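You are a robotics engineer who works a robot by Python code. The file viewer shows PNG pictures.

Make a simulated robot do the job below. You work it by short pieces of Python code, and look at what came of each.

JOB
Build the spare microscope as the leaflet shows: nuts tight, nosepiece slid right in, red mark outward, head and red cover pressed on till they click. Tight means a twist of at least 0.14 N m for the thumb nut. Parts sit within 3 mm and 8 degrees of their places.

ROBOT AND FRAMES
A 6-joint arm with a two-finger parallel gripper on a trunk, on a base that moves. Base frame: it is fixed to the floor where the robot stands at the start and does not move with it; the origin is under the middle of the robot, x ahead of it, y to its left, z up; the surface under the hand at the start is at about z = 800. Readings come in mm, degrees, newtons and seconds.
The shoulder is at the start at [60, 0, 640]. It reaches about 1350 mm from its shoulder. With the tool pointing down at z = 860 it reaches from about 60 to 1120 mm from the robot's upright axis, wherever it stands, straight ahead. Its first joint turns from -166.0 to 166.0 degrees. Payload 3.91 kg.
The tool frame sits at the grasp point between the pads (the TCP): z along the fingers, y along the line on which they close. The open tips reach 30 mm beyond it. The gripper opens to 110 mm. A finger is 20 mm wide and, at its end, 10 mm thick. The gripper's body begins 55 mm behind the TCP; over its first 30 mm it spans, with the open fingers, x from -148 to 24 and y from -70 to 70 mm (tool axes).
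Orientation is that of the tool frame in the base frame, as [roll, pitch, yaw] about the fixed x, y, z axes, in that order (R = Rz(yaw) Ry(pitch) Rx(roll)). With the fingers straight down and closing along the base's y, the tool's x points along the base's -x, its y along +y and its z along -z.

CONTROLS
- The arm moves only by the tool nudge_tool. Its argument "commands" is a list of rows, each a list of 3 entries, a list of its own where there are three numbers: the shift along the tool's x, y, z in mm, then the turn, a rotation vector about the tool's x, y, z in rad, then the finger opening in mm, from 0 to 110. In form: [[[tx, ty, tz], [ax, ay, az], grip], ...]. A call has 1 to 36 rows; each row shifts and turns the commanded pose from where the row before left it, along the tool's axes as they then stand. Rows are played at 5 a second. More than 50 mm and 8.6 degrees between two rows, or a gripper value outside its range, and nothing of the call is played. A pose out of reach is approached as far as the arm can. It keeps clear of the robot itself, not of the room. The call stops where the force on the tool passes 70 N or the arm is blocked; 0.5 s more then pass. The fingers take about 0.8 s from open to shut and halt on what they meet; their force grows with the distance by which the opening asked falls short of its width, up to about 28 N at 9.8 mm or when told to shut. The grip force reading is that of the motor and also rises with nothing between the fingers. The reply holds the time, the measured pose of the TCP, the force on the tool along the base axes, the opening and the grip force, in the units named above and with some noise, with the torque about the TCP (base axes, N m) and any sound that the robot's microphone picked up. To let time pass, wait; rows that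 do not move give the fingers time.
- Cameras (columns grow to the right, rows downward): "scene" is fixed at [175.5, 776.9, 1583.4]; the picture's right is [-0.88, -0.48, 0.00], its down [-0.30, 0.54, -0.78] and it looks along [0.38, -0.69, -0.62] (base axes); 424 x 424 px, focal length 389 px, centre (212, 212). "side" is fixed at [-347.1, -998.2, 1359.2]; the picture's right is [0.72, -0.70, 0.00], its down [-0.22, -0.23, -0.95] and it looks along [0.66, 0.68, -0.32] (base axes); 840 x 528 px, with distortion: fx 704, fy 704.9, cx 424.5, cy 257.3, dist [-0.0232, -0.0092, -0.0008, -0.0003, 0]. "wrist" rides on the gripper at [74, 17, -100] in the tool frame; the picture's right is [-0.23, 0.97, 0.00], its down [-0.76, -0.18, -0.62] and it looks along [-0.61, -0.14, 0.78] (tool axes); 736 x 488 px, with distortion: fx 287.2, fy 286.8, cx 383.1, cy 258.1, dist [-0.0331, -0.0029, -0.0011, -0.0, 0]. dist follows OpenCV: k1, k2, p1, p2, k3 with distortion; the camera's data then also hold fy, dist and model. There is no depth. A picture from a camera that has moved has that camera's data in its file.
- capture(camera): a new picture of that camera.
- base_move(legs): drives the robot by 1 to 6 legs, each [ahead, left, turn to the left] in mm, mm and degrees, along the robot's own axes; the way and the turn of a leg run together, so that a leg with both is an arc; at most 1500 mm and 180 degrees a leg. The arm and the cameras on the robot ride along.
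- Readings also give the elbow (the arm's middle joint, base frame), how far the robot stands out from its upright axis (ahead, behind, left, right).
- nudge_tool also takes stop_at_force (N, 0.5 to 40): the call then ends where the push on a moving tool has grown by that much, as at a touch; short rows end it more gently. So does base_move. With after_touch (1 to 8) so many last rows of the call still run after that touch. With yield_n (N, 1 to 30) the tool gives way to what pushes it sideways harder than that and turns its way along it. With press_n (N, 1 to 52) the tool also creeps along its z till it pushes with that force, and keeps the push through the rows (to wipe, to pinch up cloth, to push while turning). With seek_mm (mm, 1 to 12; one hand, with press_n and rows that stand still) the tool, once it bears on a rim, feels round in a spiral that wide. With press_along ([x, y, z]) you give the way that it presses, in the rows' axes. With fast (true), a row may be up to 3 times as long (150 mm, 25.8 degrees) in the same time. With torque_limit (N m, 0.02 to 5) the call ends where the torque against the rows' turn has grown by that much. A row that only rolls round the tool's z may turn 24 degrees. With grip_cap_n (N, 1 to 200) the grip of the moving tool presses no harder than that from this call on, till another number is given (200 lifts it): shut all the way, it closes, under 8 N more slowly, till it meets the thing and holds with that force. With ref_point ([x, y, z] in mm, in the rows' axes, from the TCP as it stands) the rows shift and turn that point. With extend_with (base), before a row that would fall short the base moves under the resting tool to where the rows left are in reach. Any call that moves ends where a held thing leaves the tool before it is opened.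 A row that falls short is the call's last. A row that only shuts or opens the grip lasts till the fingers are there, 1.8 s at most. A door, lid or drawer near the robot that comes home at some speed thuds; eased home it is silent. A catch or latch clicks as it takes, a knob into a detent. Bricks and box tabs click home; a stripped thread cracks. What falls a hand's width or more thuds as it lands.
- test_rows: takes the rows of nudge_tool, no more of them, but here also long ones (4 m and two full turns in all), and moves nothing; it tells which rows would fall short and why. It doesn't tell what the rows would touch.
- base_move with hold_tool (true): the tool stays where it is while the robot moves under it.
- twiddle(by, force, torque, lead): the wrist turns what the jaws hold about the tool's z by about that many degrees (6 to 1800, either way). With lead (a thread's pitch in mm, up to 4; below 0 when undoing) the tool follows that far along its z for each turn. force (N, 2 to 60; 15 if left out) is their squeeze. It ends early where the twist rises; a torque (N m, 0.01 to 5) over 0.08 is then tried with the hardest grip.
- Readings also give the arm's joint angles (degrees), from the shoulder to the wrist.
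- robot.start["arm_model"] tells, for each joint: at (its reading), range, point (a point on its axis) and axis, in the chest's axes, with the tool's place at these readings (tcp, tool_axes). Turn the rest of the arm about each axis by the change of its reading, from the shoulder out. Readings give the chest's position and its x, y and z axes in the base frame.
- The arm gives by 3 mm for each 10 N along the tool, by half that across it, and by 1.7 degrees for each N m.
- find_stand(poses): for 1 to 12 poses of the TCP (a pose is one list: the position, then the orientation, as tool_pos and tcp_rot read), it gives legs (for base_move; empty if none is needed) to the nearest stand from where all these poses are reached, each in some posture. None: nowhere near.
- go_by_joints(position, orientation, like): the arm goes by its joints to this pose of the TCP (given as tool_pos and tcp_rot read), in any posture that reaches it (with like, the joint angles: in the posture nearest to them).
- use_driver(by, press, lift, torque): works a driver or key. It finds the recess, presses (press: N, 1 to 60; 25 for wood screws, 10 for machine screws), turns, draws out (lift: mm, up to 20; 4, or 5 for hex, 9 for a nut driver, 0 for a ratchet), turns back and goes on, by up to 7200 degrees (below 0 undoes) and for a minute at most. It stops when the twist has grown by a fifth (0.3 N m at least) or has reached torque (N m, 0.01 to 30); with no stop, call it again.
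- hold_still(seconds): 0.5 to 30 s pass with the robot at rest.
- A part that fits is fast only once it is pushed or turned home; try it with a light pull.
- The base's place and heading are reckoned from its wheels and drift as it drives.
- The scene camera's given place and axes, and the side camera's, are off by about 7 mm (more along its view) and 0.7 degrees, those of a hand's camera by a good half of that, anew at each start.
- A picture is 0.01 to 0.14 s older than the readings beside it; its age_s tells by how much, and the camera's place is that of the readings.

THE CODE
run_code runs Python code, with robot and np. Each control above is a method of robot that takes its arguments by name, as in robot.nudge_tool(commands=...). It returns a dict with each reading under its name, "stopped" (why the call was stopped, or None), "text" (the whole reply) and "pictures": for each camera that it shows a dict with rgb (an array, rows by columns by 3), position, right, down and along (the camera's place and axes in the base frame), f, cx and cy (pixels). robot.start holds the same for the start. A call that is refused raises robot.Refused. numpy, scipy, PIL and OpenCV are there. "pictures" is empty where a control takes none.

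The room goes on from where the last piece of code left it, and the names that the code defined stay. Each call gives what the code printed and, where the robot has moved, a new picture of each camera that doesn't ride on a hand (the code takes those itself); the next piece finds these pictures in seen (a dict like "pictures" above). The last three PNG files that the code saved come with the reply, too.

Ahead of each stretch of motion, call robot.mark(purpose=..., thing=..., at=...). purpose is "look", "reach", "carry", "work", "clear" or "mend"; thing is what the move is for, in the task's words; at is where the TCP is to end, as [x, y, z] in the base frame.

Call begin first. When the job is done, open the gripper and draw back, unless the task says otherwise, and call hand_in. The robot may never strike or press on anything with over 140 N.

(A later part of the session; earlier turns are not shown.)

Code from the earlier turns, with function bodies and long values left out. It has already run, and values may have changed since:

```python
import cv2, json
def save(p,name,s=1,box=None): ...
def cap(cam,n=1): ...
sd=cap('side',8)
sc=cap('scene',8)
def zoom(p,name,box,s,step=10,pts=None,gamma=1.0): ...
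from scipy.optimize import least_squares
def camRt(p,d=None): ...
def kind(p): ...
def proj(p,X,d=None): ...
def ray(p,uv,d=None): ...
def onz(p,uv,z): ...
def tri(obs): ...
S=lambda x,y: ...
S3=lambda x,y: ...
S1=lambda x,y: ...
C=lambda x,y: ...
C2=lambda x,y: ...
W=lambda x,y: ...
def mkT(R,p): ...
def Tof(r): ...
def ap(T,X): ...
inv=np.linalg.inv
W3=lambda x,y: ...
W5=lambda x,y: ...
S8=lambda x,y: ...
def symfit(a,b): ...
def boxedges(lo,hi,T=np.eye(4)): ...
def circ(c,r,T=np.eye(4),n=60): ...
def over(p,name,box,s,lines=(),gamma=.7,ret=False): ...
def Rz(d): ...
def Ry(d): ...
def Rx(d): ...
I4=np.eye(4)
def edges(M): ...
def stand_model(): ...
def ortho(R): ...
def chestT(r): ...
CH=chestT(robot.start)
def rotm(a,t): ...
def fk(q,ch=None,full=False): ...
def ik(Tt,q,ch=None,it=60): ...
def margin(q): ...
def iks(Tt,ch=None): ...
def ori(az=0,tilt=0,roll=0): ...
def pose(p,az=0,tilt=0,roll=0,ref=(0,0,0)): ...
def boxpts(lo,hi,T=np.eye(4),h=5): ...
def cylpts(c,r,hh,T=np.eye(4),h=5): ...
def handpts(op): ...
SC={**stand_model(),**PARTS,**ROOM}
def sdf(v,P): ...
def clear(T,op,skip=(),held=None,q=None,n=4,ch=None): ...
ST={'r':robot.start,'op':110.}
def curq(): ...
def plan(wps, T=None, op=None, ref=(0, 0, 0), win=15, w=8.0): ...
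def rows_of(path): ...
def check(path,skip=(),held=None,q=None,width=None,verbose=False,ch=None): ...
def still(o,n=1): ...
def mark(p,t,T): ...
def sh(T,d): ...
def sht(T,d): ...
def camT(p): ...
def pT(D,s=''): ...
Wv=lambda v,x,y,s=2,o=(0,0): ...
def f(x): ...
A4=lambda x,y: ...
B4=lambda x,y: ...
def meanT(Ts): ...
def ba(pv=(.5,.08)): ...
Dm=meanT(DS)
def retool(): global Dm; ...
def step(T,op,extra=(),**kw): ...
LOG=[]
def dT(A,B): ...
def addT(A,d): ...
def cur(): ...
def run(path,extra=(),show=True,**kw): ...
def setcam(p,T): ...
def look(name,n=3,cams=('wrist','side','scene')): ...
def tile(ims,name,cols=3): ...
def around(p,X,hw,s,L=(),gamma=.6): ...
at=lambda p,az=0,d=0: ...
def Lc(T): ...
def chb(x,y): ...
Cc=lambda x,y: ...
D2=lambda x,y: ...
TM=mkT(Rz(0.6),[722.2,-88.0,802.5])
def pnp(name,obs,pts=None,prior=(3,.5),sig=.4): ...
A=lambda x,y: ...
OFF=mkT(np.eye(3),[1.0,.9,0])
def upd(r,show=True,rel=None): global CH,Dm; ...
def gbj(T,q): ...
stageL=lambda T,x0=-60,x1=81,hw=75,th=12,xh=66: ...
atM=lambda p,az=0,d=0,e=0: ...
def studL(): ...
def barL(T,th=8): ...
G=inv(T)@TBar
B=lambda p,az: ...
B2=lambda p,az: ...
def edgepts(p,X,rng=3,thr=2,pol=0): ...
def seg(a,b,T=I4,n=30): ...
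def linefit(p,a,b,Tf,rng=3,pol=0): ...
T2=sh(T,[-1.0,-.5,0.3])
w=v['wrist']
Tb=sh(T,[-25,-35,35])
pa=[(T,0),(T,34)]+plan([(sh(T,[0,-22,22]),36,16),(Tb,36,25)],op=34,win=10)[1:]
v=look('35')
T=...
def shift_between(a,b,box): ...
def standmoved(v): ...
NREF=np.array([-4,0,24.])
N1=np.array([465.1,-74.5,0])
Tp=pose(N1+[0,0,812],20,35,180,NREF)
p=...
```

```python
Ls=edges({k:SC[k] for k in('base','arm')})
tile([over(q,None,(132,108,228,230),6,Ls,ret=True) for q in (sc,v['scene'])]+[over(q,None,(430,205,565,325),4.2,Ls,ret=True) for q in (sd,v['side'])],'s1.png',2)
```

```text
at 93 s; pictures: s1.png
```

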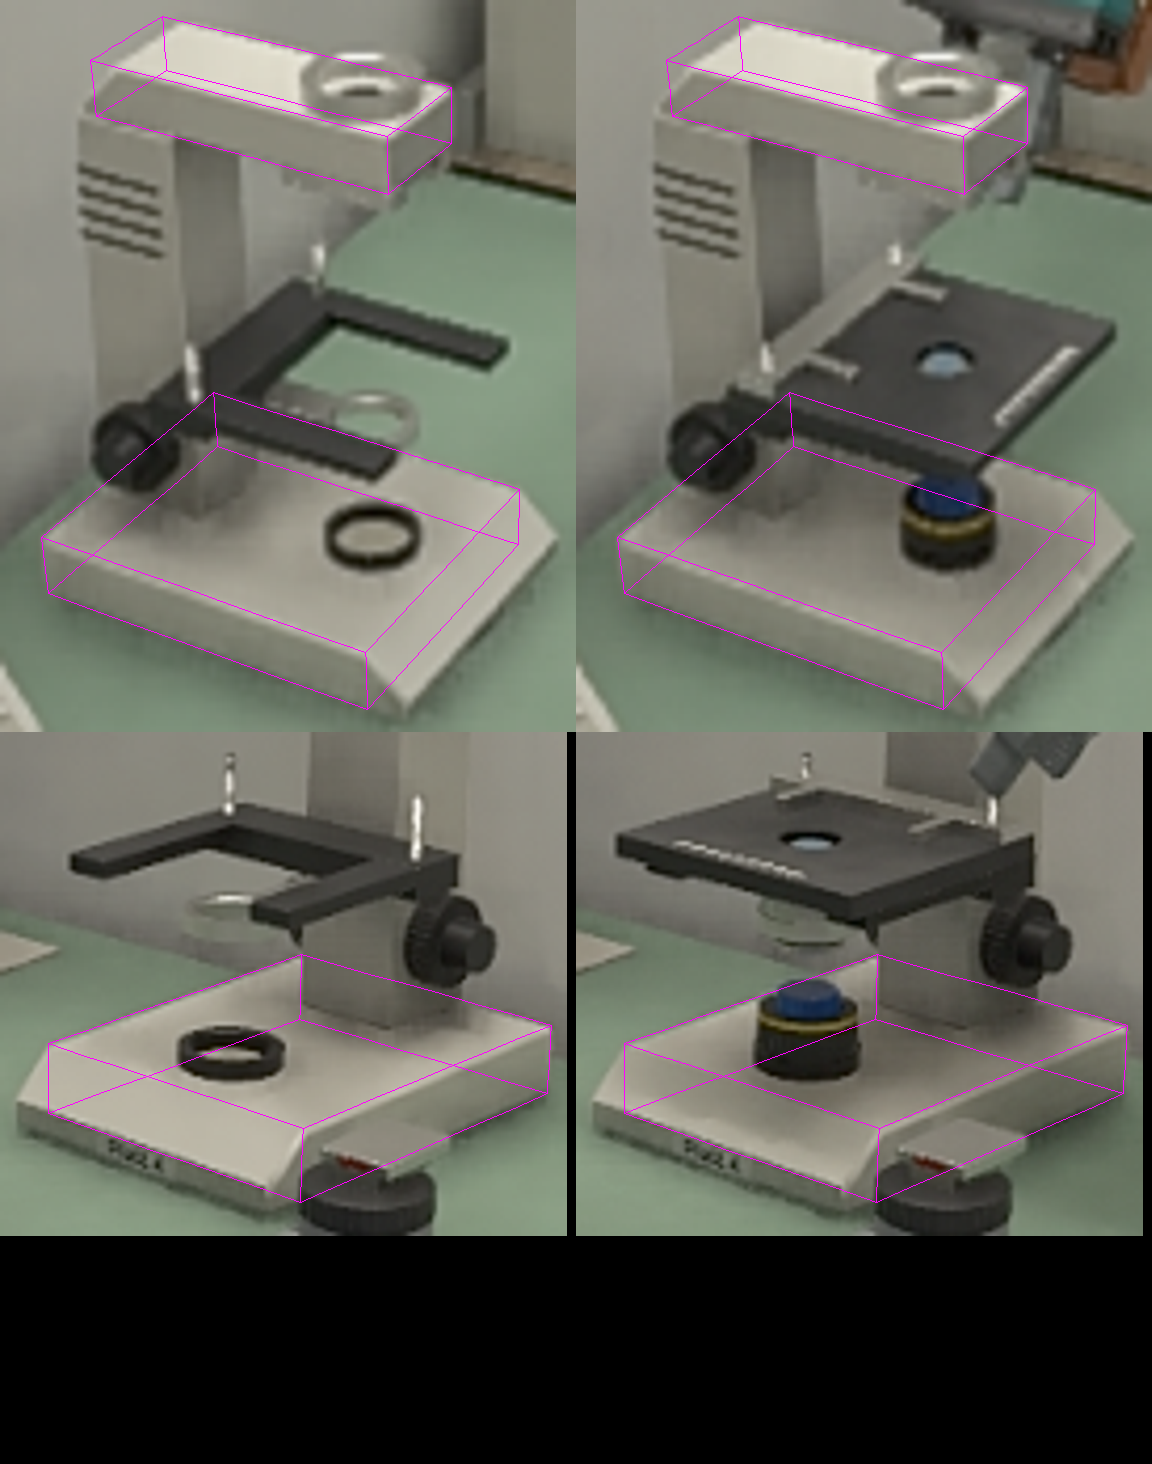

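```python
r=run(p)
v=look('36'); w=v['wrist']; T=cur()
def nutL(c): return [circ(c,11),circ(c,2.6),circ(np.array(c)-[0,0,14],11)]
tile([around(w,N1+[0,0,815],50,8,nutL(N1+[0,0,815.4])),around(v['side'],N1+[0,0,830],30,13,nutL(N1+[0,0,815.4])+boxedges([-9.4,18,0],[9.4,28,30],T)+boxedges([-9.4,-28,0],[9.4,-18,30],T))],'s1.png',2)
```

```text
t 96.8 pos [456.8 -76.6 862. ] inn [ 2.29  2.21  0.02  0.24  0.13 -0.05] F [0.1, -0.9, 0.0] M [0.0, -0.02, 0.0] op 36.4 0.1 stop: None {}
at 97 s; pictures: scene, side, s1.png
```

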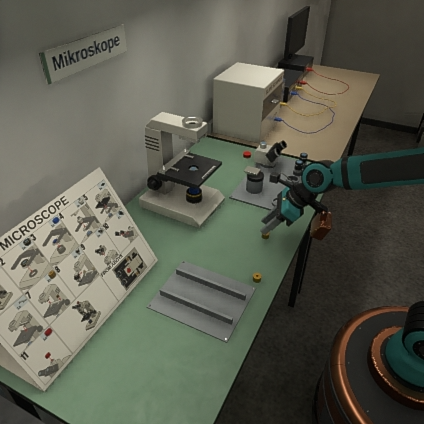

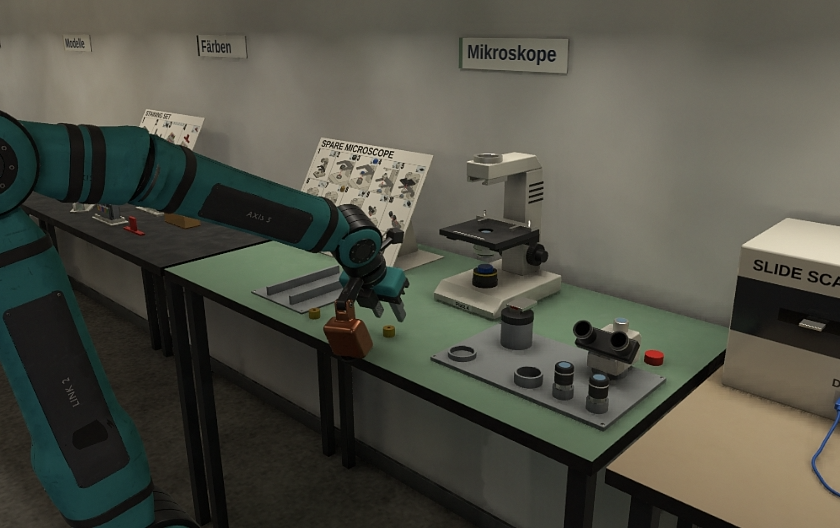

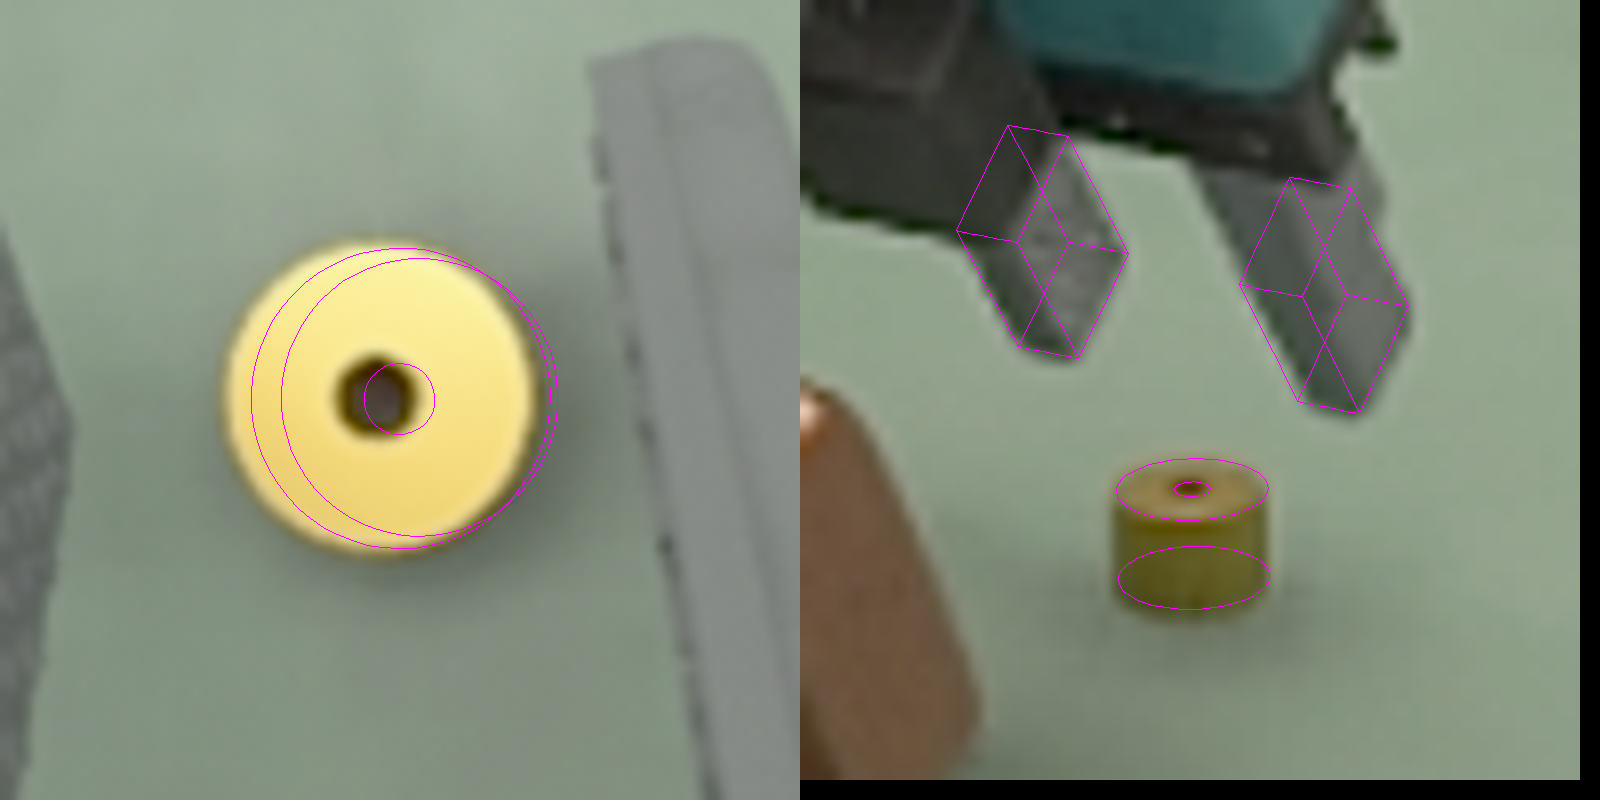

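```python
def circfit(p,c,r,rng=4,Tf=I4,pol=0,arc=None,show=True):
    # circle in plane z=c[2] of frame Tf
    c=np.array(c,float)
    for it in range(3):
        X=circ(c,r,Tf,90); e,n,ok=edgepts(p,X,rng if it==0 else 2,pol=pol)
        if arc is not None: ok&=arc(np.linspace(0,360,90))
        t,vv=ray(p,e[ok]); t=ap(inv(Tf),t); vv=vv@Tf[:3,:3]; Y=t+vv*((c[2]-t[2])/vv[:,2])[:,None]
        s=least_squares(lambda k:np.hypot(Y[:,0]-k[0],Y[:,1]-k[1])-k[2],[c[0],c[1],r],loss='soft_l1',f_scale=.1); c[:2]=s.x[:2]; r=s.x[2]
    if show: print('circle',c,'r %.2f n %d med %.2f'%(r,ok.sum(),np.median(np.abs(s.fun))))
    return c,r
c,_=circfit(w,N1+[-.3,1.5,815.4],11.5)
N1=np.r_[c[:2],0]
Tp=pose(N1+[0,0,812],20,35,180,NREF)
p=plan([(sh(Tp,[0,0,12]),34,5),(Tp,33,4)],win=4)
r=run(p,stop_at_force=4)
if not r['stopped']: r=run([],still(0,2))
v=look('37',cams=('wrist',)); w=v['wrist']; T=cur()
G=inv(T)@mkT(Rz(20),N1+[0,0,815.4]); pT(G)
c,_=circfit(w,[0,0,0],11.5,Tf=T@G); circfit(w,[0,0,0],3,Tf=T@G,rng=2)
tile([around(w,N1+[0,0,815],50,8,nutL(N1+[0,0,815.4]))],'s1.png',1)
```

```text
circle [464.92 -72.89 815.4 ] r 11.13 n 90 med 0.05
t 98.7 pos [455.  -77.6 833.9] inn [-0.12 -2.16 -0.16 -0.19 -0.03 -0.11] F [0.3, -0.9, -0.4] M [-0.02, -0.01, -0.01] op 33.8 0.0 stop: None {}
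t 99.4 pos [454.9 -78.2 833.9] inn [-0.17 -1.44 -0.02 -0.04  0.03 -0.02] F [0.0, 1.2, -0.5] M [0.02, 0.0, 0.03] op 20.5 27.5 stop: None {'mean force': [0.08, 0.19, 0.83]}
 [-1.42 -1.59 21.53] [-179.84  -34.96   -0.08]
circle [ 0.23 -1.12  0.  ] r 11.18 n 80 med 0.06
circle [ 0.25 -1.11  0.  ] r 3.17 n 90 med 0.04
at 99 s; pictures: scene, side, s1.png
```

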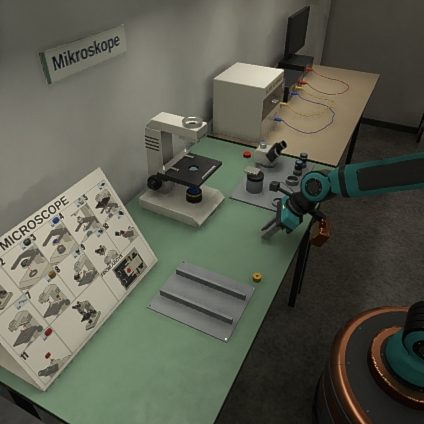

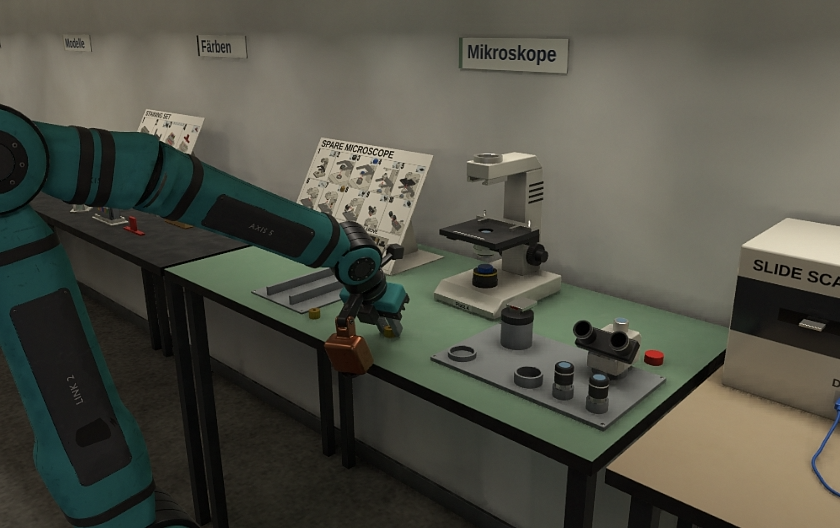

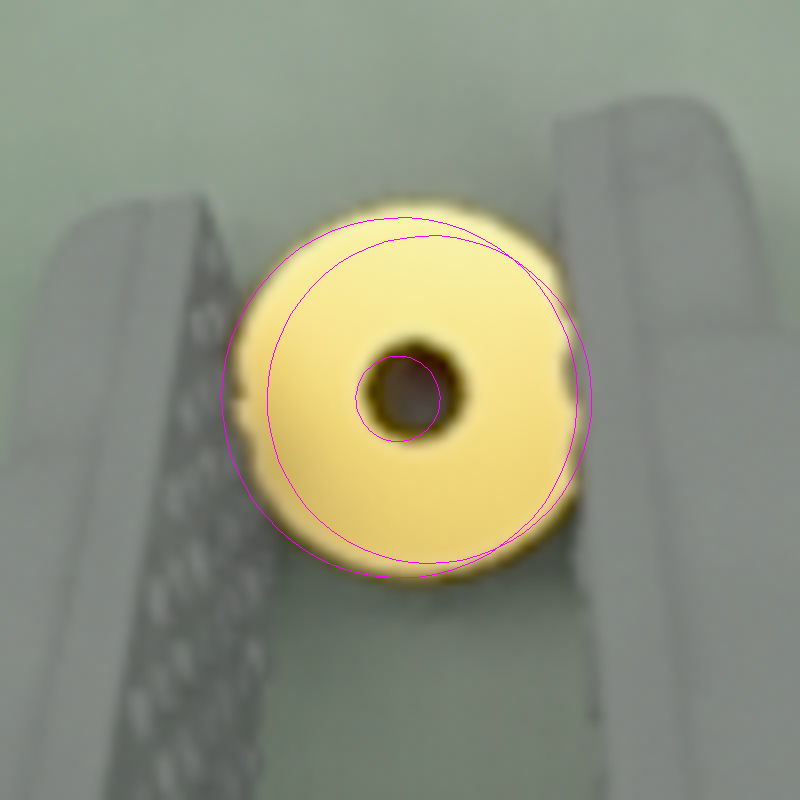

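```python
G=G@mkT(np.eye(3),[.25,-1.11,0]); GN=G.copy(); SC.pop('nut1')
held=ap(G,cylpts([0,0,-14.5],11.2,14.5,h=3))
SR=np.array([64.3,-57.,0])
mark('carry','thumb nut',atM(SR+[0,0,188],108))
T=cur()
p=plan([(sh(T,[0,0,40]),0,22),(atM([-150,-85,175],55),0,40),(atM([-10,-95,208],95),0,38),(atM(SR+[-8,-22,198],108),0,22),(atM(SR+[2,-16,195],108),0,8)],ref=G[:3,3]); check(p,[],held,width=22)
r=run(p)
v=look('38'); w=v['wrist']; T=cur(); pT(inv(TM)@T@G)
tile([around(w,ap(T@G,[8,0,0]),50,8,[circ([0,0,0],11.2,T@G),circ(SR+[0,0,174],2.3,TM)],1),around(v['side'],ap(T@G,[0,0,0]),30,13,[circ([0,0,0],11.2,T@G),circ([0,0,-14.5],11.2,T@G)])],'s1.png',2)
```

```text
rows 18 ikerr 0.0001 jointmargin 7 maxdq 13 qend [ 11.  32.   0.  56.  32. 108.  66.] [(-1.1, 0, 'held', 'table'), (1.5, 0, 'fR', 'table'), (1.6, 0, 'fL', 'table'), (6.0, 18, 'held', 'studR'), (13.4, 0, 'box', 'table'), (15.5, 17, 'fL', 'studR')]
t 103.9 pos [ 792.7 -171.3 1015.6] inn [-0.94 -0.53 -0.53  0.01  0.06  0.24] F [0.1, 0.5, 0.6] M [-0.01, -0.02, -0.02] op 20.5 27.6 stop: None {}
 [ 65.64 -73.34 194.66] [  0.03  -0.02 108.16]
at 104 s; pictures: scene, side, s1.png
```

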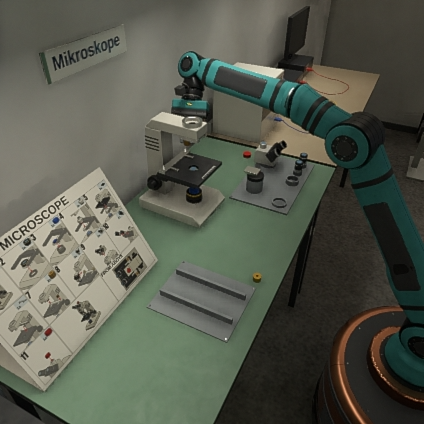

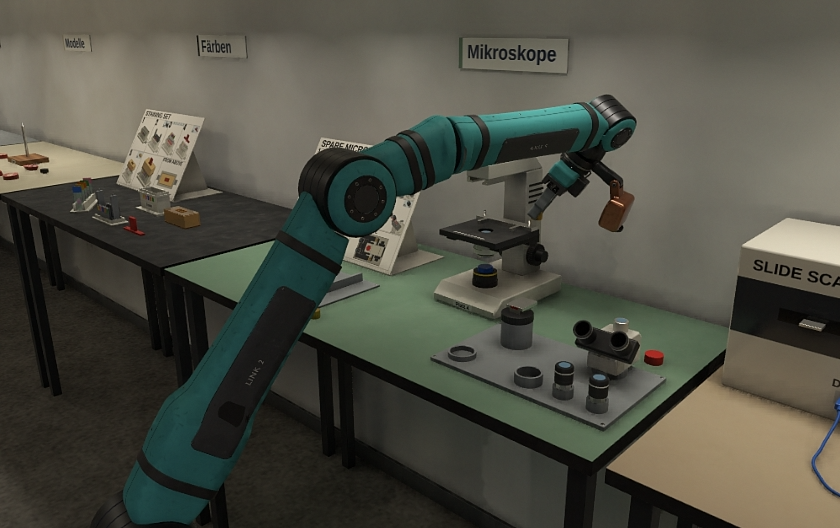

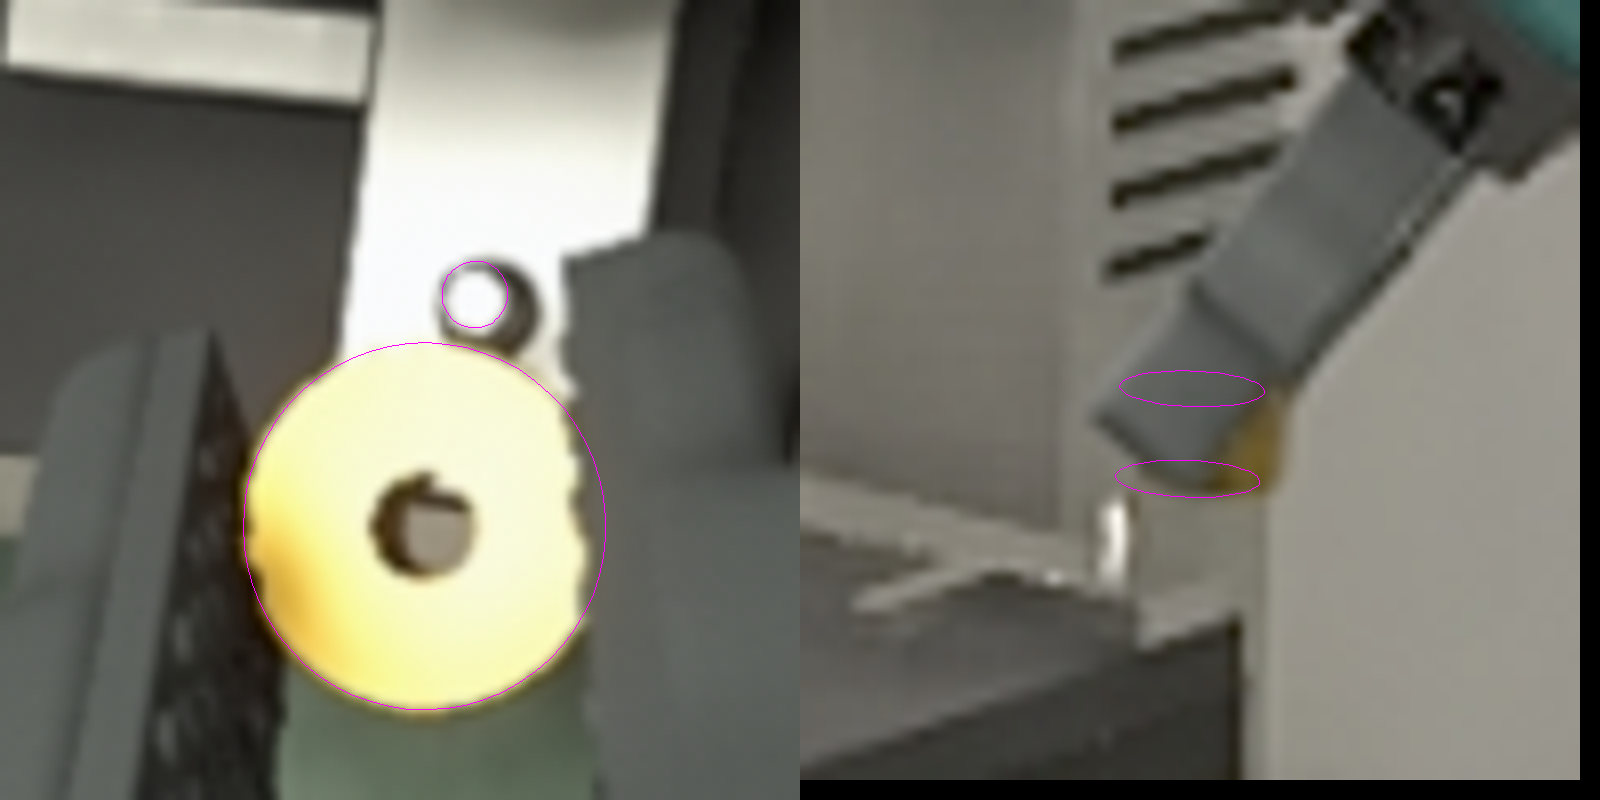

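```python
p=plan([(atM(SR+[0,-3,193],108),0,8),(atM(SR+[0,0,191.5],108),0,3)],ref=G[:3,3],win=6)
r=run(p)
def boreview(name):
    v=look(name); w=v['wrist']; T=cur(); pT(inv(TM)@T@G)
    d=ap(inv(TM)@T@G,[0,0,0])[2]-174
    tile([around(w,ap(T@G,[0,0,0]),14,28,[circ([0,0,0],3.17,T@G),circ([0,0,-14.5],3.17,T@G),circ([0,0,-d],2.3,T@G)],1),around(v['side'],ap(T@G,[0,0,0]),30,13)],'s1.png',2)
    return v
v=boreview('39')
```

```text
t 105.1 pos [ 791.3 -154.2 1012.8] inn [ 0.29  1.74  0.6   0.13  0.12 -0.25] F [-0.5, 0.2, -0.8] M [0.0, 0.01, -0.01] op 20.5 28.1 stop: None {}
 [ 64.45 -56.13 191.81] [  0.03  -0.08 107.88]
at 105 s; pictures: scene, side, s1.png
```

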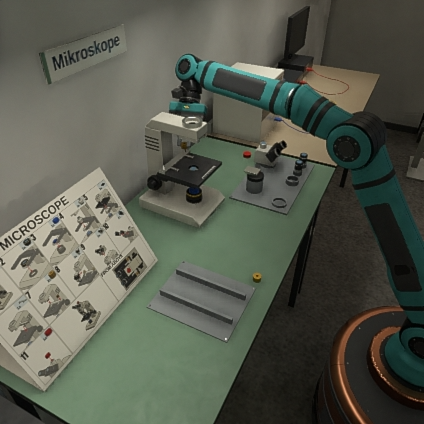

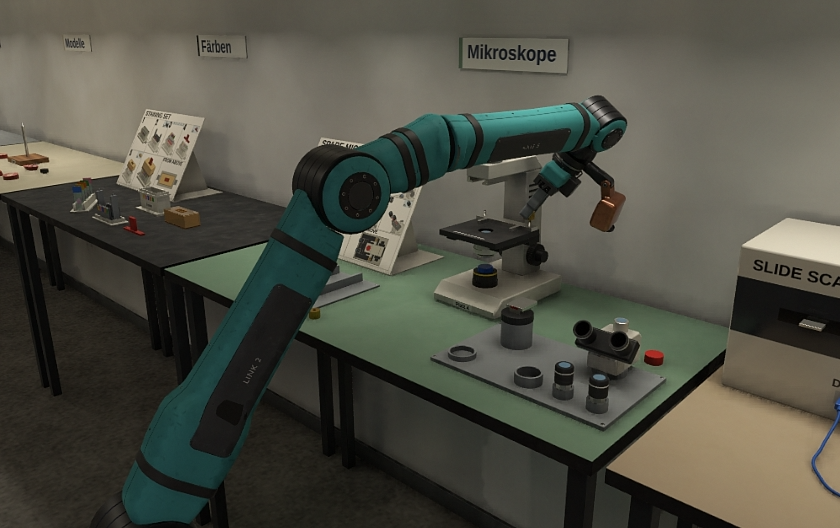

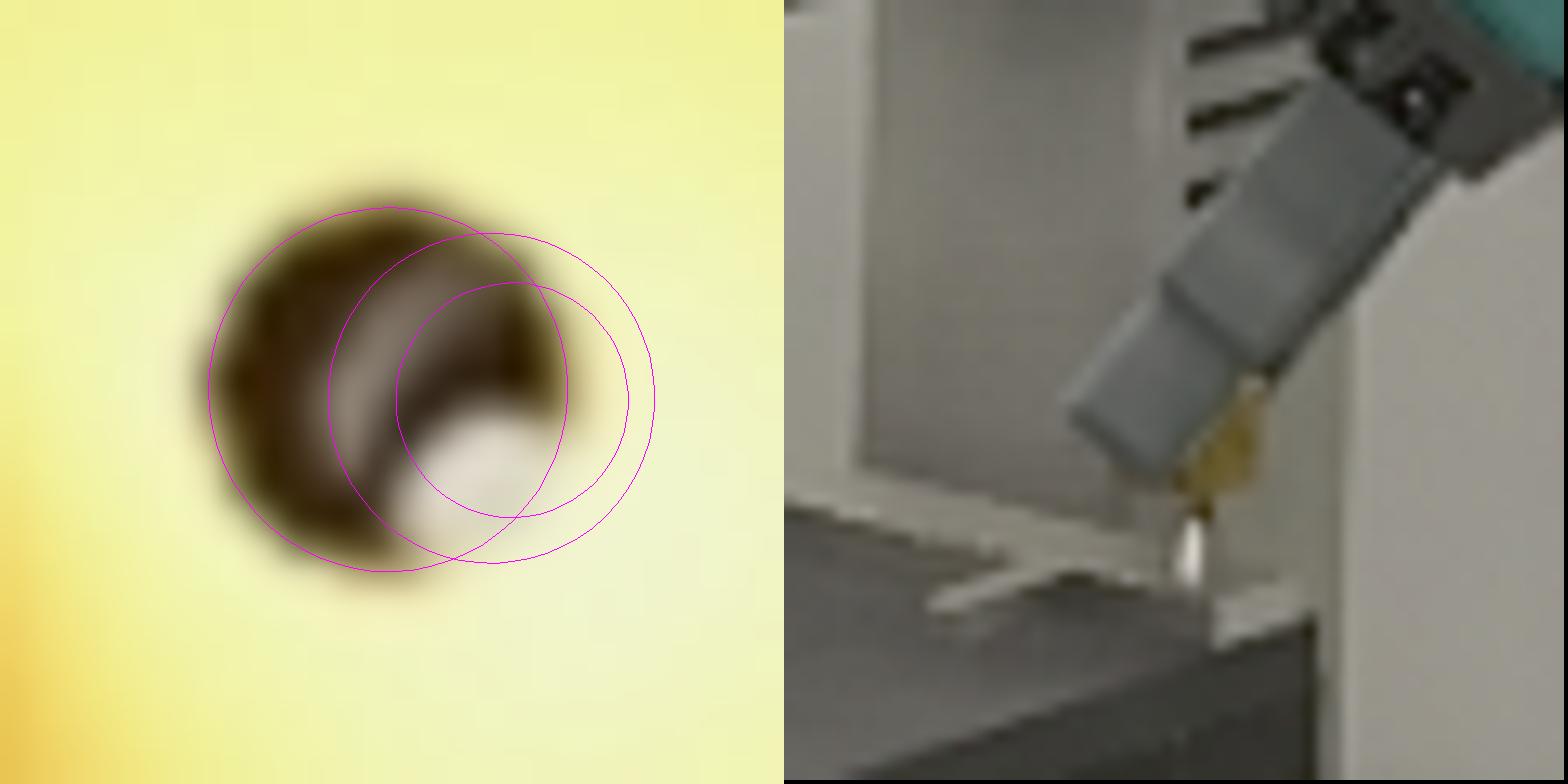

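```python
def upd(r,show=True,rel=None):
    global CH,Dm
    ST['r']=r
    if 'chest axes' in r: CH=chestT(r)
    p=robot.capture(camera='wrist')['pictures']['wrist']; ST['w']=p
    Z=OFF@meanT([Tof(r),camT(p)@inv(Dm)]); LOG.append((rel,Tof(r),camT(p),curq(),r['stopped']))
    inn=None
    if rel is None or r['stopped']: ST['T']=Z; ST['C']=Z
    else:
        ST['C']=ST.get('C',ST['T'])@rel; inn=dT(ST['C'],Z); Tp_=ST['T']@rel
        ST['T']=addT(Tp_,(.85 if np.linalg.norm(rel-I4)>.01 else .6)*dT(Tp_,Z))
    if show: print('t',r['t'],'pos',cur()[:3,3].round(1),'meas-cmd',inn,'F',r['ft_force'],'M',r['moment'],'op',r['opening'],r['gripper_force'],'stop:',r['stopped'],{k:v for k,v in r.items() if k not in robot.start and not k.startswith('joints allow') and not k.startswith('stopped')})
    return r
def boreoff(v,xy,z=174):
    w=v['wrist']; T=v['T']; c=proj(w,ap(T@G,[0,0,0])).round(); uv=c-14+np.array(xy)/28
    X=onz(w,uv,802.5+z); d=X-ap(T@G,[0,0,X[2]-ap(T@G,[0,0,0])[2]]); print('stud - bore',d); return d*[1,1,0]
d=boreoff(v,(514,523))
T=cur(); r=run(plan([(sh(T,d*.9+[0,0,-1.2]),0,1.5)],win=3))
v=boreview('40')
```

```text
stud - bore [ 0.36 -2.38 -0.  ]
t 105.9 pos [ 792.8 -156.6 1011.7] meas-cmd [ 1.39 -0.32  0.21  0.07  0.07 -0.08] F [-0.1, -0.4, -0.7] M [0.03, -0.02, 0.01] op 20.5 28.2 stop: None {}
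 [ 65.93 -58.54 190.8 ] [  0.07  -0.16 107.81]
at 106 s; pictures: scene, side, s1.png
```

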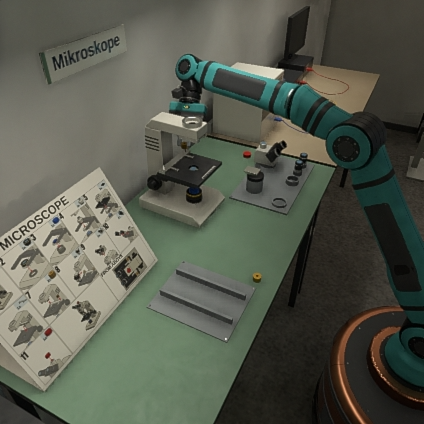

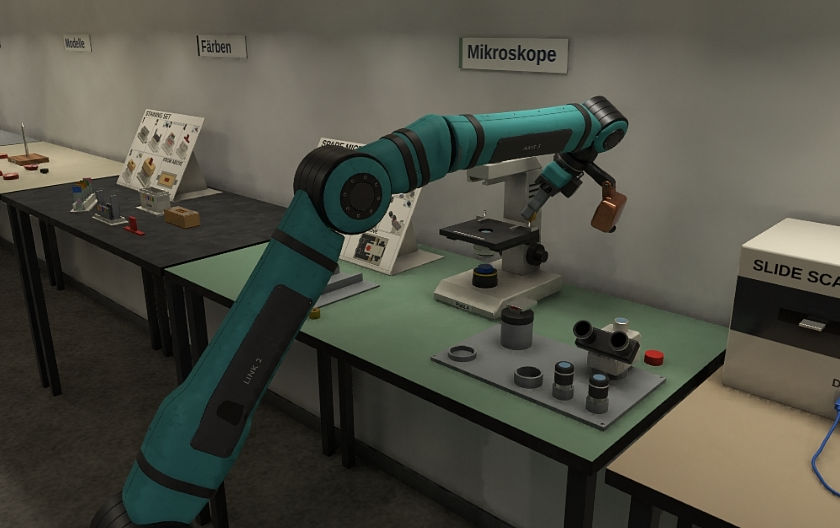

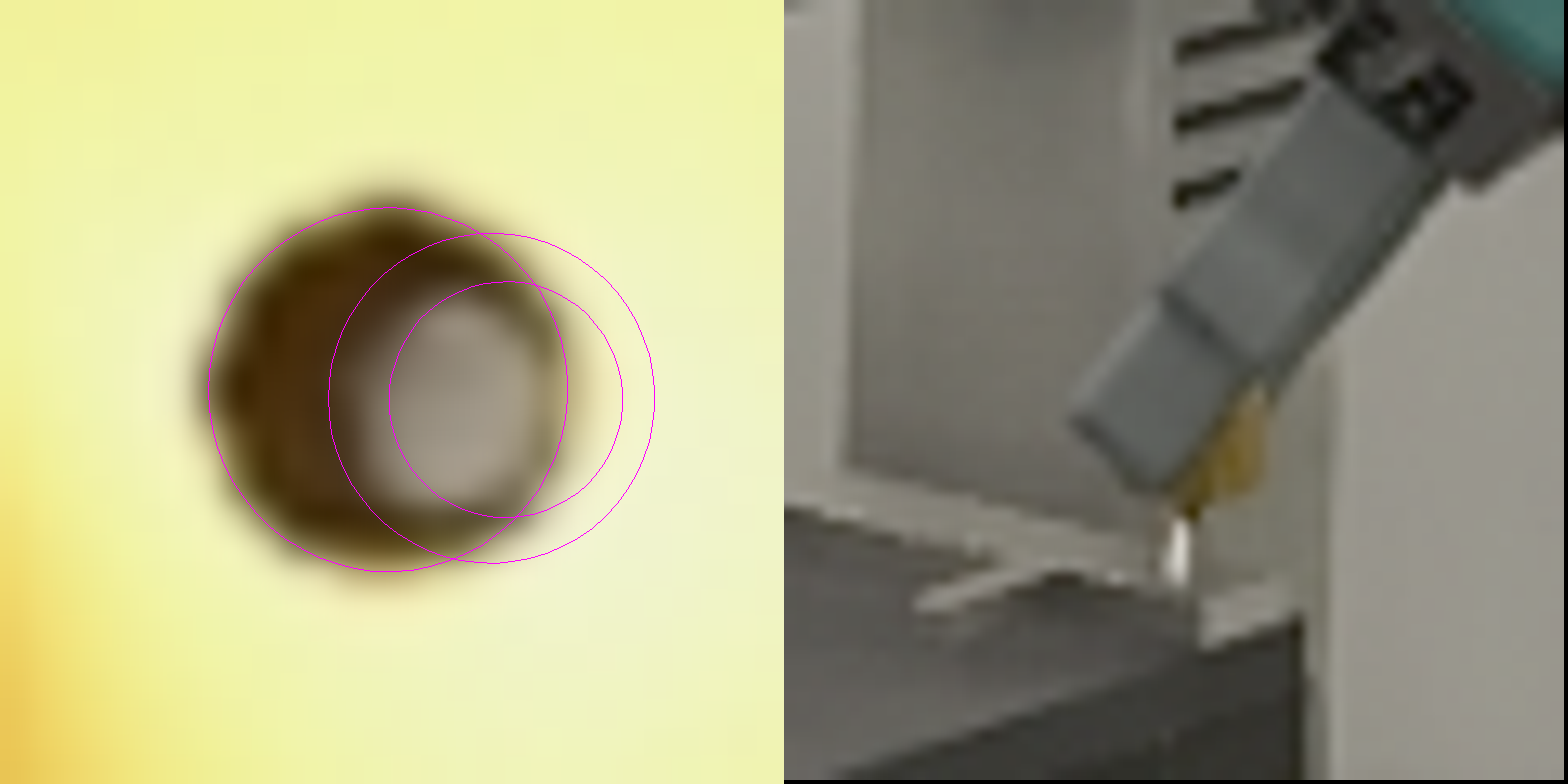

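```python
d=boreoff(v,(470,408))
T=cur(); T2=sh(T,d*.8+[0,0,-1]); r=run(plan([(T2,0,1.5),(sh(T2,[0,0,-15]),0,1.5)],win=1),stop_at_force=3)
v=boreview('41')
```

```text
stud - bore [-0.68 -0.25 -0.  ]
t 108.3 pos [ 791.4 -156.  1000.4] meas-cmd None F [0.8, -0.7, -1.8] M [-0.03, -0.01, -0.01] op 20.5 28.0 stop: stopped in row 10: the force on the tool changed by as much as was asked; the commanded pose now lies on the row's line, as far along as the tool got {}
 [ 64.58 -57.93 179.49] [  0.1   -0.14 107.75]
at 108 s; pictures: scene, side, s1.png
```

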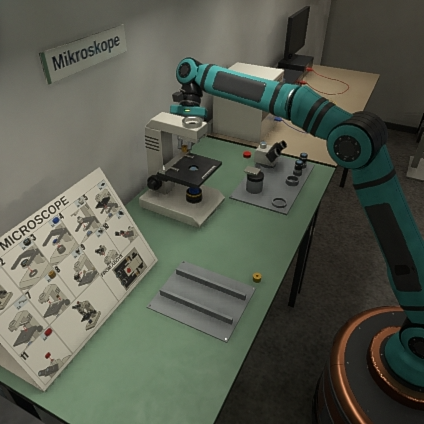

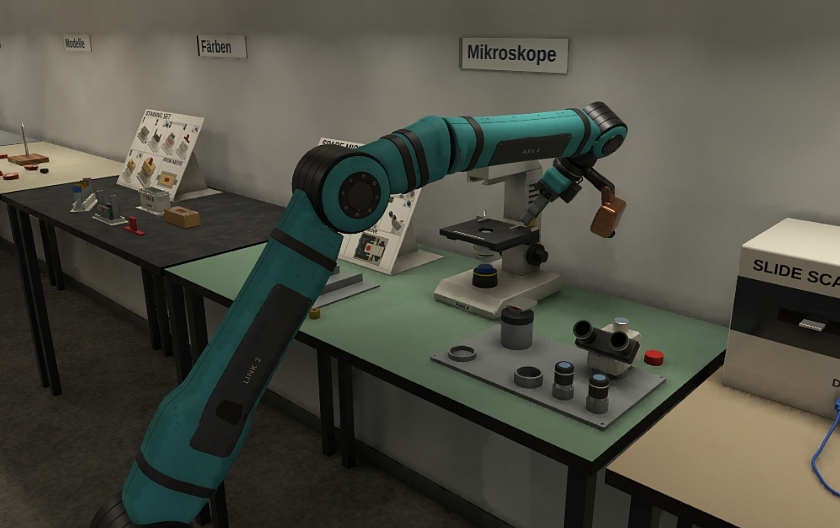

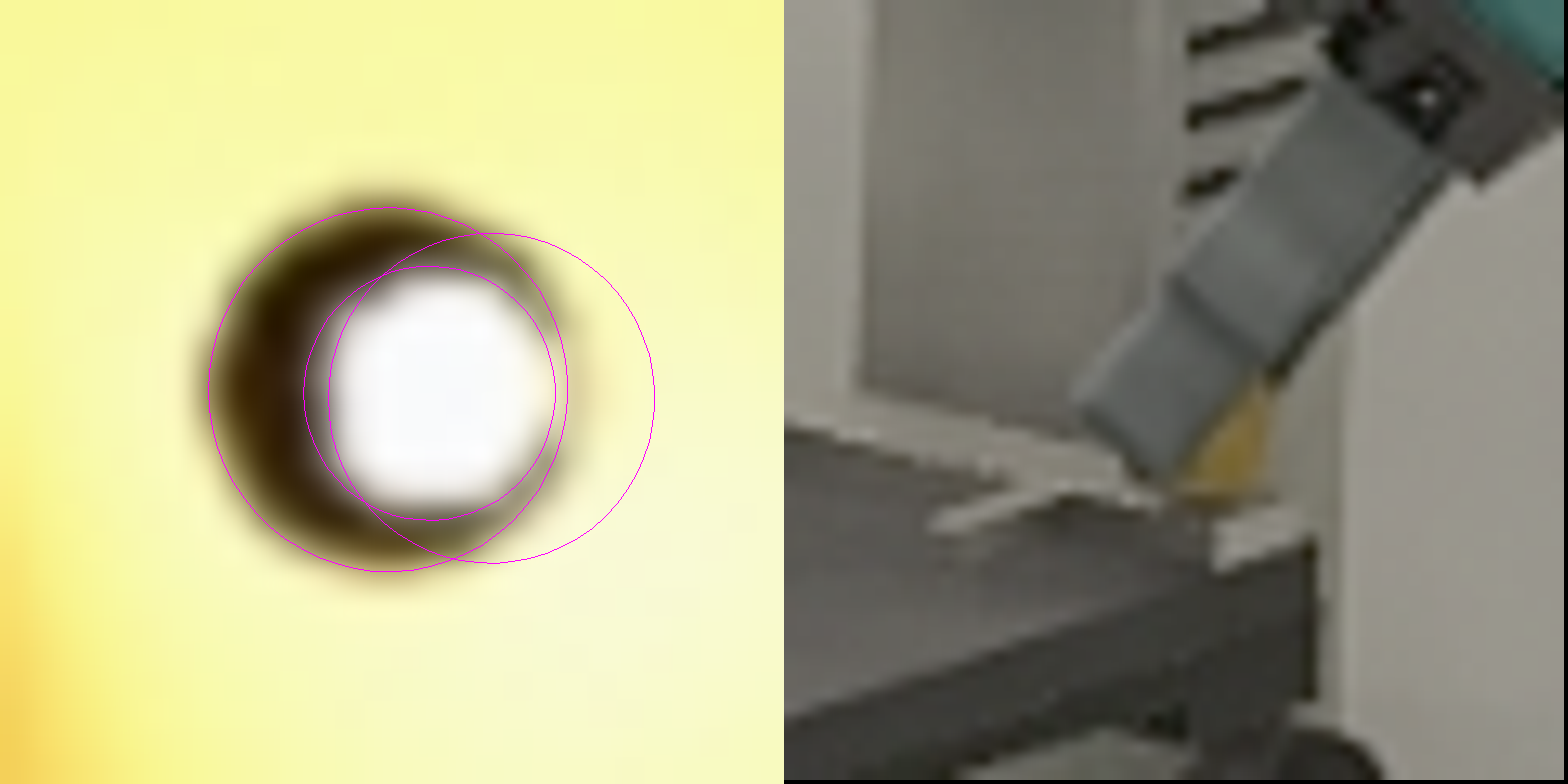

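```python
def axtorque(r):
    T=cur(); F=np.array(r['ft_force']); M=np.array(r['moment']); return (M+np.cross((T[:3,3]-ap(T@G,[0,0,0]))/1000,F))[2]
P0=ap(inv(TM)@cur()@G,[0,0,0])
mark('work','thumb nut',atM(P0,46))
for az in (77,46):
    p=plan([(atM(P0-[0,0,.15+(108-az)/360],az),0,10)],T=ST['C'],ref=G[:3,3],win=8); check(p,['studR'],width=22)
    r=run(p,still(0,2),torque_limit=.3); pT(inv(TM)@cur()@G); print('axis torque',axtorque(r))
    if r['stopped'] or np.linalg.norm(r['ft_force'])>8: break
v=boreview('42'); circfit(v['wrist'],[0,0,0],11.2,Tf=cur()@G)
```

```text
rows 5 ikerr 0.0001 jointmargin 9 maxdq 5 qend [11. 23.  0. 72. 35. 85. 88.] [(5.4, 5, 'fL', 'bar'), (5.5, 4, 'fR', 'bar'), (11.4, 5, 'fR', 'clipR'), (12.2, 0, 'fL', 'col'), (14.4, 4, 'fR', 'stage'), (14.4, 5, 'fL', 'stage')]
t 109.9 pos [ 786.  -155.4 1001.5] meas-cmd [ 0.72  1.29  1.51  0.1  -0.21  0.08] F [3.4, 0.2, 0.5] M [0.04, -0.2, -0.02] op 20.5 27.9 stop: None {'mean force': [5.46, 0.8, 0.72]}
 [ 65.25 -56.81 180.56] [-0.15 -0.12 77.07]
axis torque 0.017965274844458683
rows 5 ikerr 0.0000 jointmargin 30 maxdq 7 qend [ 10.  16.   0.  82.  32.  65. 114.] [(4.5, 5, 'body', 'railR'), (5.3, 4, 'fL', 'bar'), (5.3, 4, 'fR', 'bar'), (6.3, 5, 'fR', 'clipR'), (9.3, 5, 'body', 'arm'), (14.3, 1, 'fR', 'stage')]
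t 111.3 pos [ 781.  -153.  1001.5] meas-cmd [ 1.3   0.75  1.33 -0.04 -0.38  0.13] F [9.9, 2.5, 2.3] M [0.12, -0.28, -0.03] op 20.5 28.7 stop: None {'mean force': [8.29, 1.85, 2.0]}
 [ 65.88 -57.13 180.53] [-0.27 -0.23 46.12]
axis torque 0.03618029783997265
 [ 65.88 -57.13 180.53] [-0.27 -0.23 46.12]
circle [-0.02 -0.12  0.  ] r 11.22 n 76 med 0.13
at 111 s; pictures: scene, side, s1.png
```

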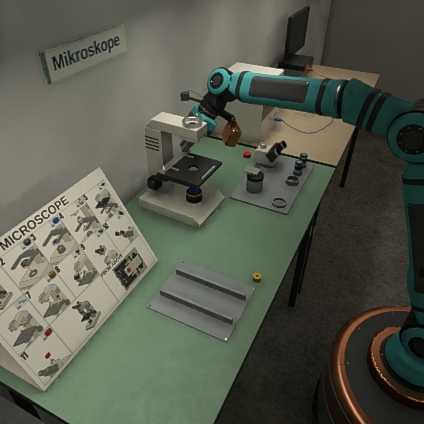

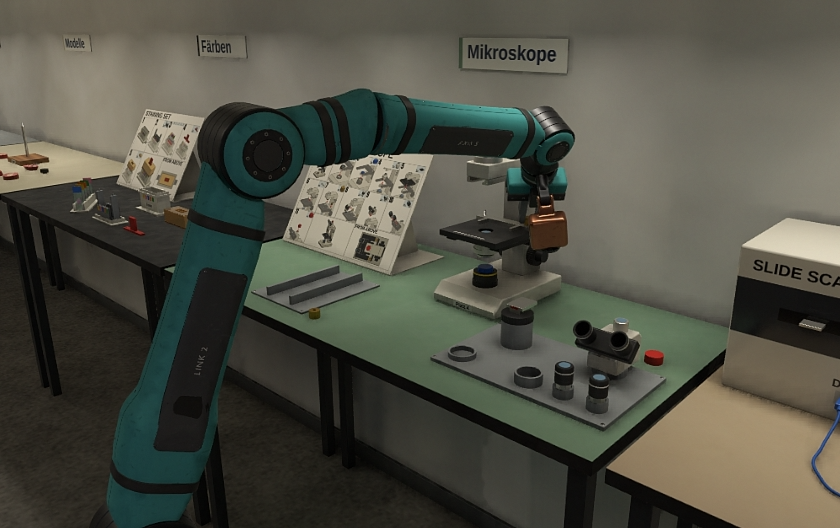

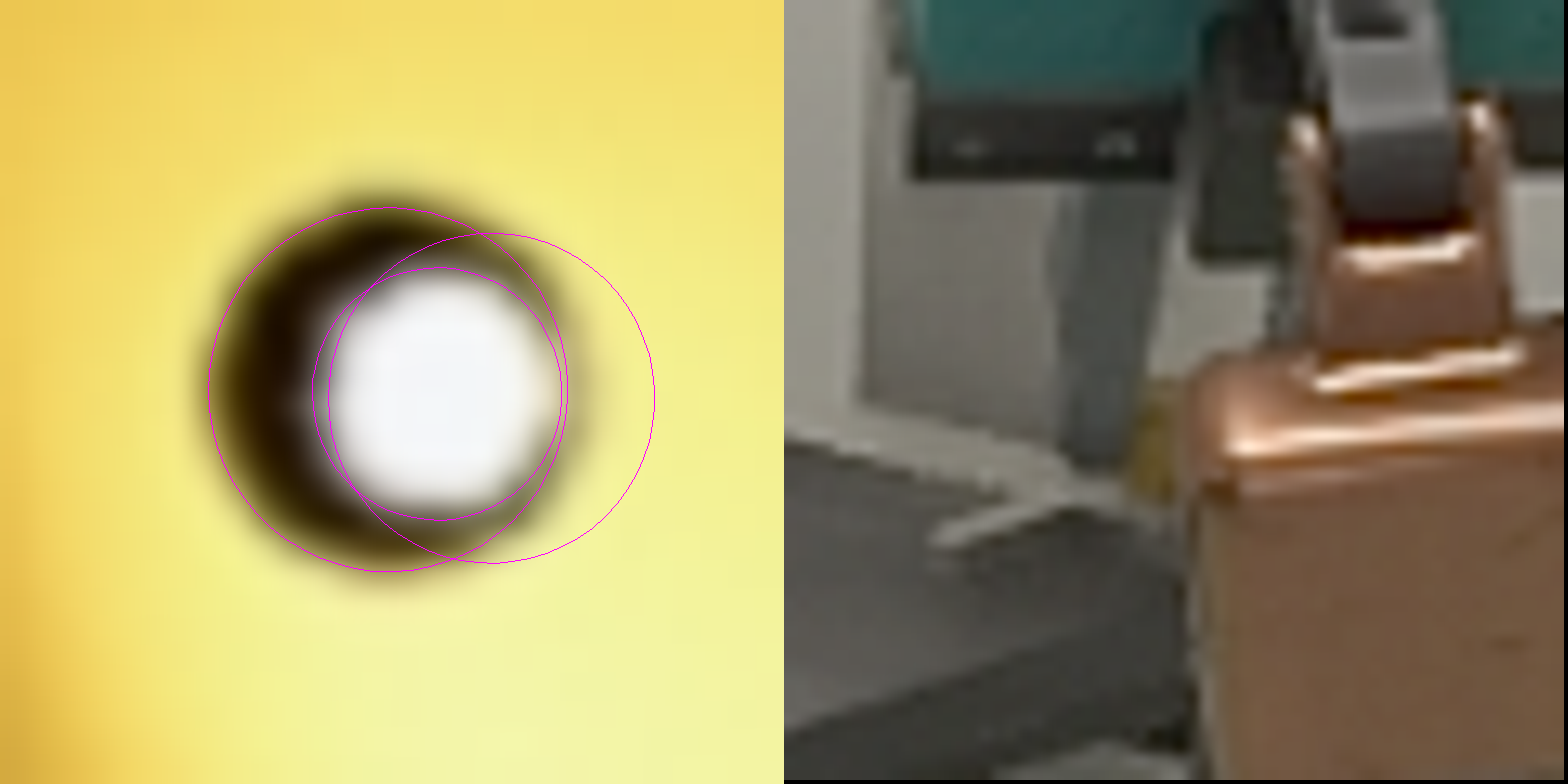

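```python
NS={'a0':112,'a1':47,'p0':P0+[0,-.1,-.3],'p1':P0+[1.8,.45,0],'turned':62}
def arc(a,b,pa,pb,op,n=None):
    n=n or int(np.ceil(abs(b-a)/8.45+.5)); w_=np.ones(n); w_[0]=w_[-1]=.75; s=np.r_[0,np.cumsum(w_)/w_.sum()]
    T0_=ST['C']; d0=dT(atM(pa,a),T0_)
    return [(addT(atM(pa+(pb-pa)*k,a+(b-a)*k),d0*(1-k)),op) for k in s]
def curaz():
    R=(inv(TM)@ST['C']@G)[:3,:3]; return np.degrees(np.arctan2(R[1,0],R[0,0]))
def stroke(grip=17,lim=.22,pitch=1.0):
    a=curaz(); pc=ap(inv(TM)@ST['C']@G,[0,0,0])
    p=arc(a,NS['a0'],pc,NS['p0'],30); p=[p[0],(p[0][0],30)]+p[1:]
    r0=run(p,still(grip,1),show=False); F0=np.array(r0['ft_force']); t0=axtorque(r0)
    if r0['stopped'] or np.linalg.norm(F0)>12: print('abort',r0['text']); return None
    dz=np.array([0,0,pitch*abs(NS['a1']-NS['a0'])/360]); NS['p1']=NS['p1']-dz
    r=run(arc(NS['a0'],NS['a1'],NS['p0'],NS['p1'],grip),show=False,torque_limit=lim); F1=np.array(r['ft_force']); t1=axtorque(r)
    NS['turned']+=NS['a0']-curaz()
    NS['p0']=NS['p0']+.09*F0-dz
    if not r['stopped']: NS['p1']=NS['p1']+.09*F1
    w=cap('wrist',2); setcam(w,cur()); c,rr=circfit(w,[0,0,0],11.2,Tf=cur()@G,show=False)
    print('t',r['t'],'turned %.0f'%NS['turned'],'F0',F0,'F1',F1,'tq %.2f %.2f'%(t0,t1),'grip',r['opening'],r['gripper_force'],'nut',c[:2],'%.2f'%rr,'z %.1f'%NS['p1'][2],r['stopped'],{k:v for k,v in r.items() if k not in robot.start and not k.startswith('joints allow') and not k.startswith('stopped')})
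    return r
for i in range(2):
    r=stroke()
    if r is None or r['stopped']: break
v=boreview('43')
```

```text
t 117.8 turned 127 F0 [3.3 2.1 2.2] F1 [ 1.9 -1.1 -0.2] tq -0.01 0.03 grip 21.3 9.5 nut [-0.24 -0.11] 11.23 z 179.3 None {}
t 123.2 turned 192 F0 [0.8 1.7 0.5] F1 [-1.5 -0.9  2.3] tq -0.01 0.03 grip 20.9 11.3 nut [-0.34 -0.05] 11.24 z 179.3 None {}
 [ 66.26 -57.45 180.01] [-0.17  0.03 47.04]
at 123 s; pictures: scene, side, s1.png
```

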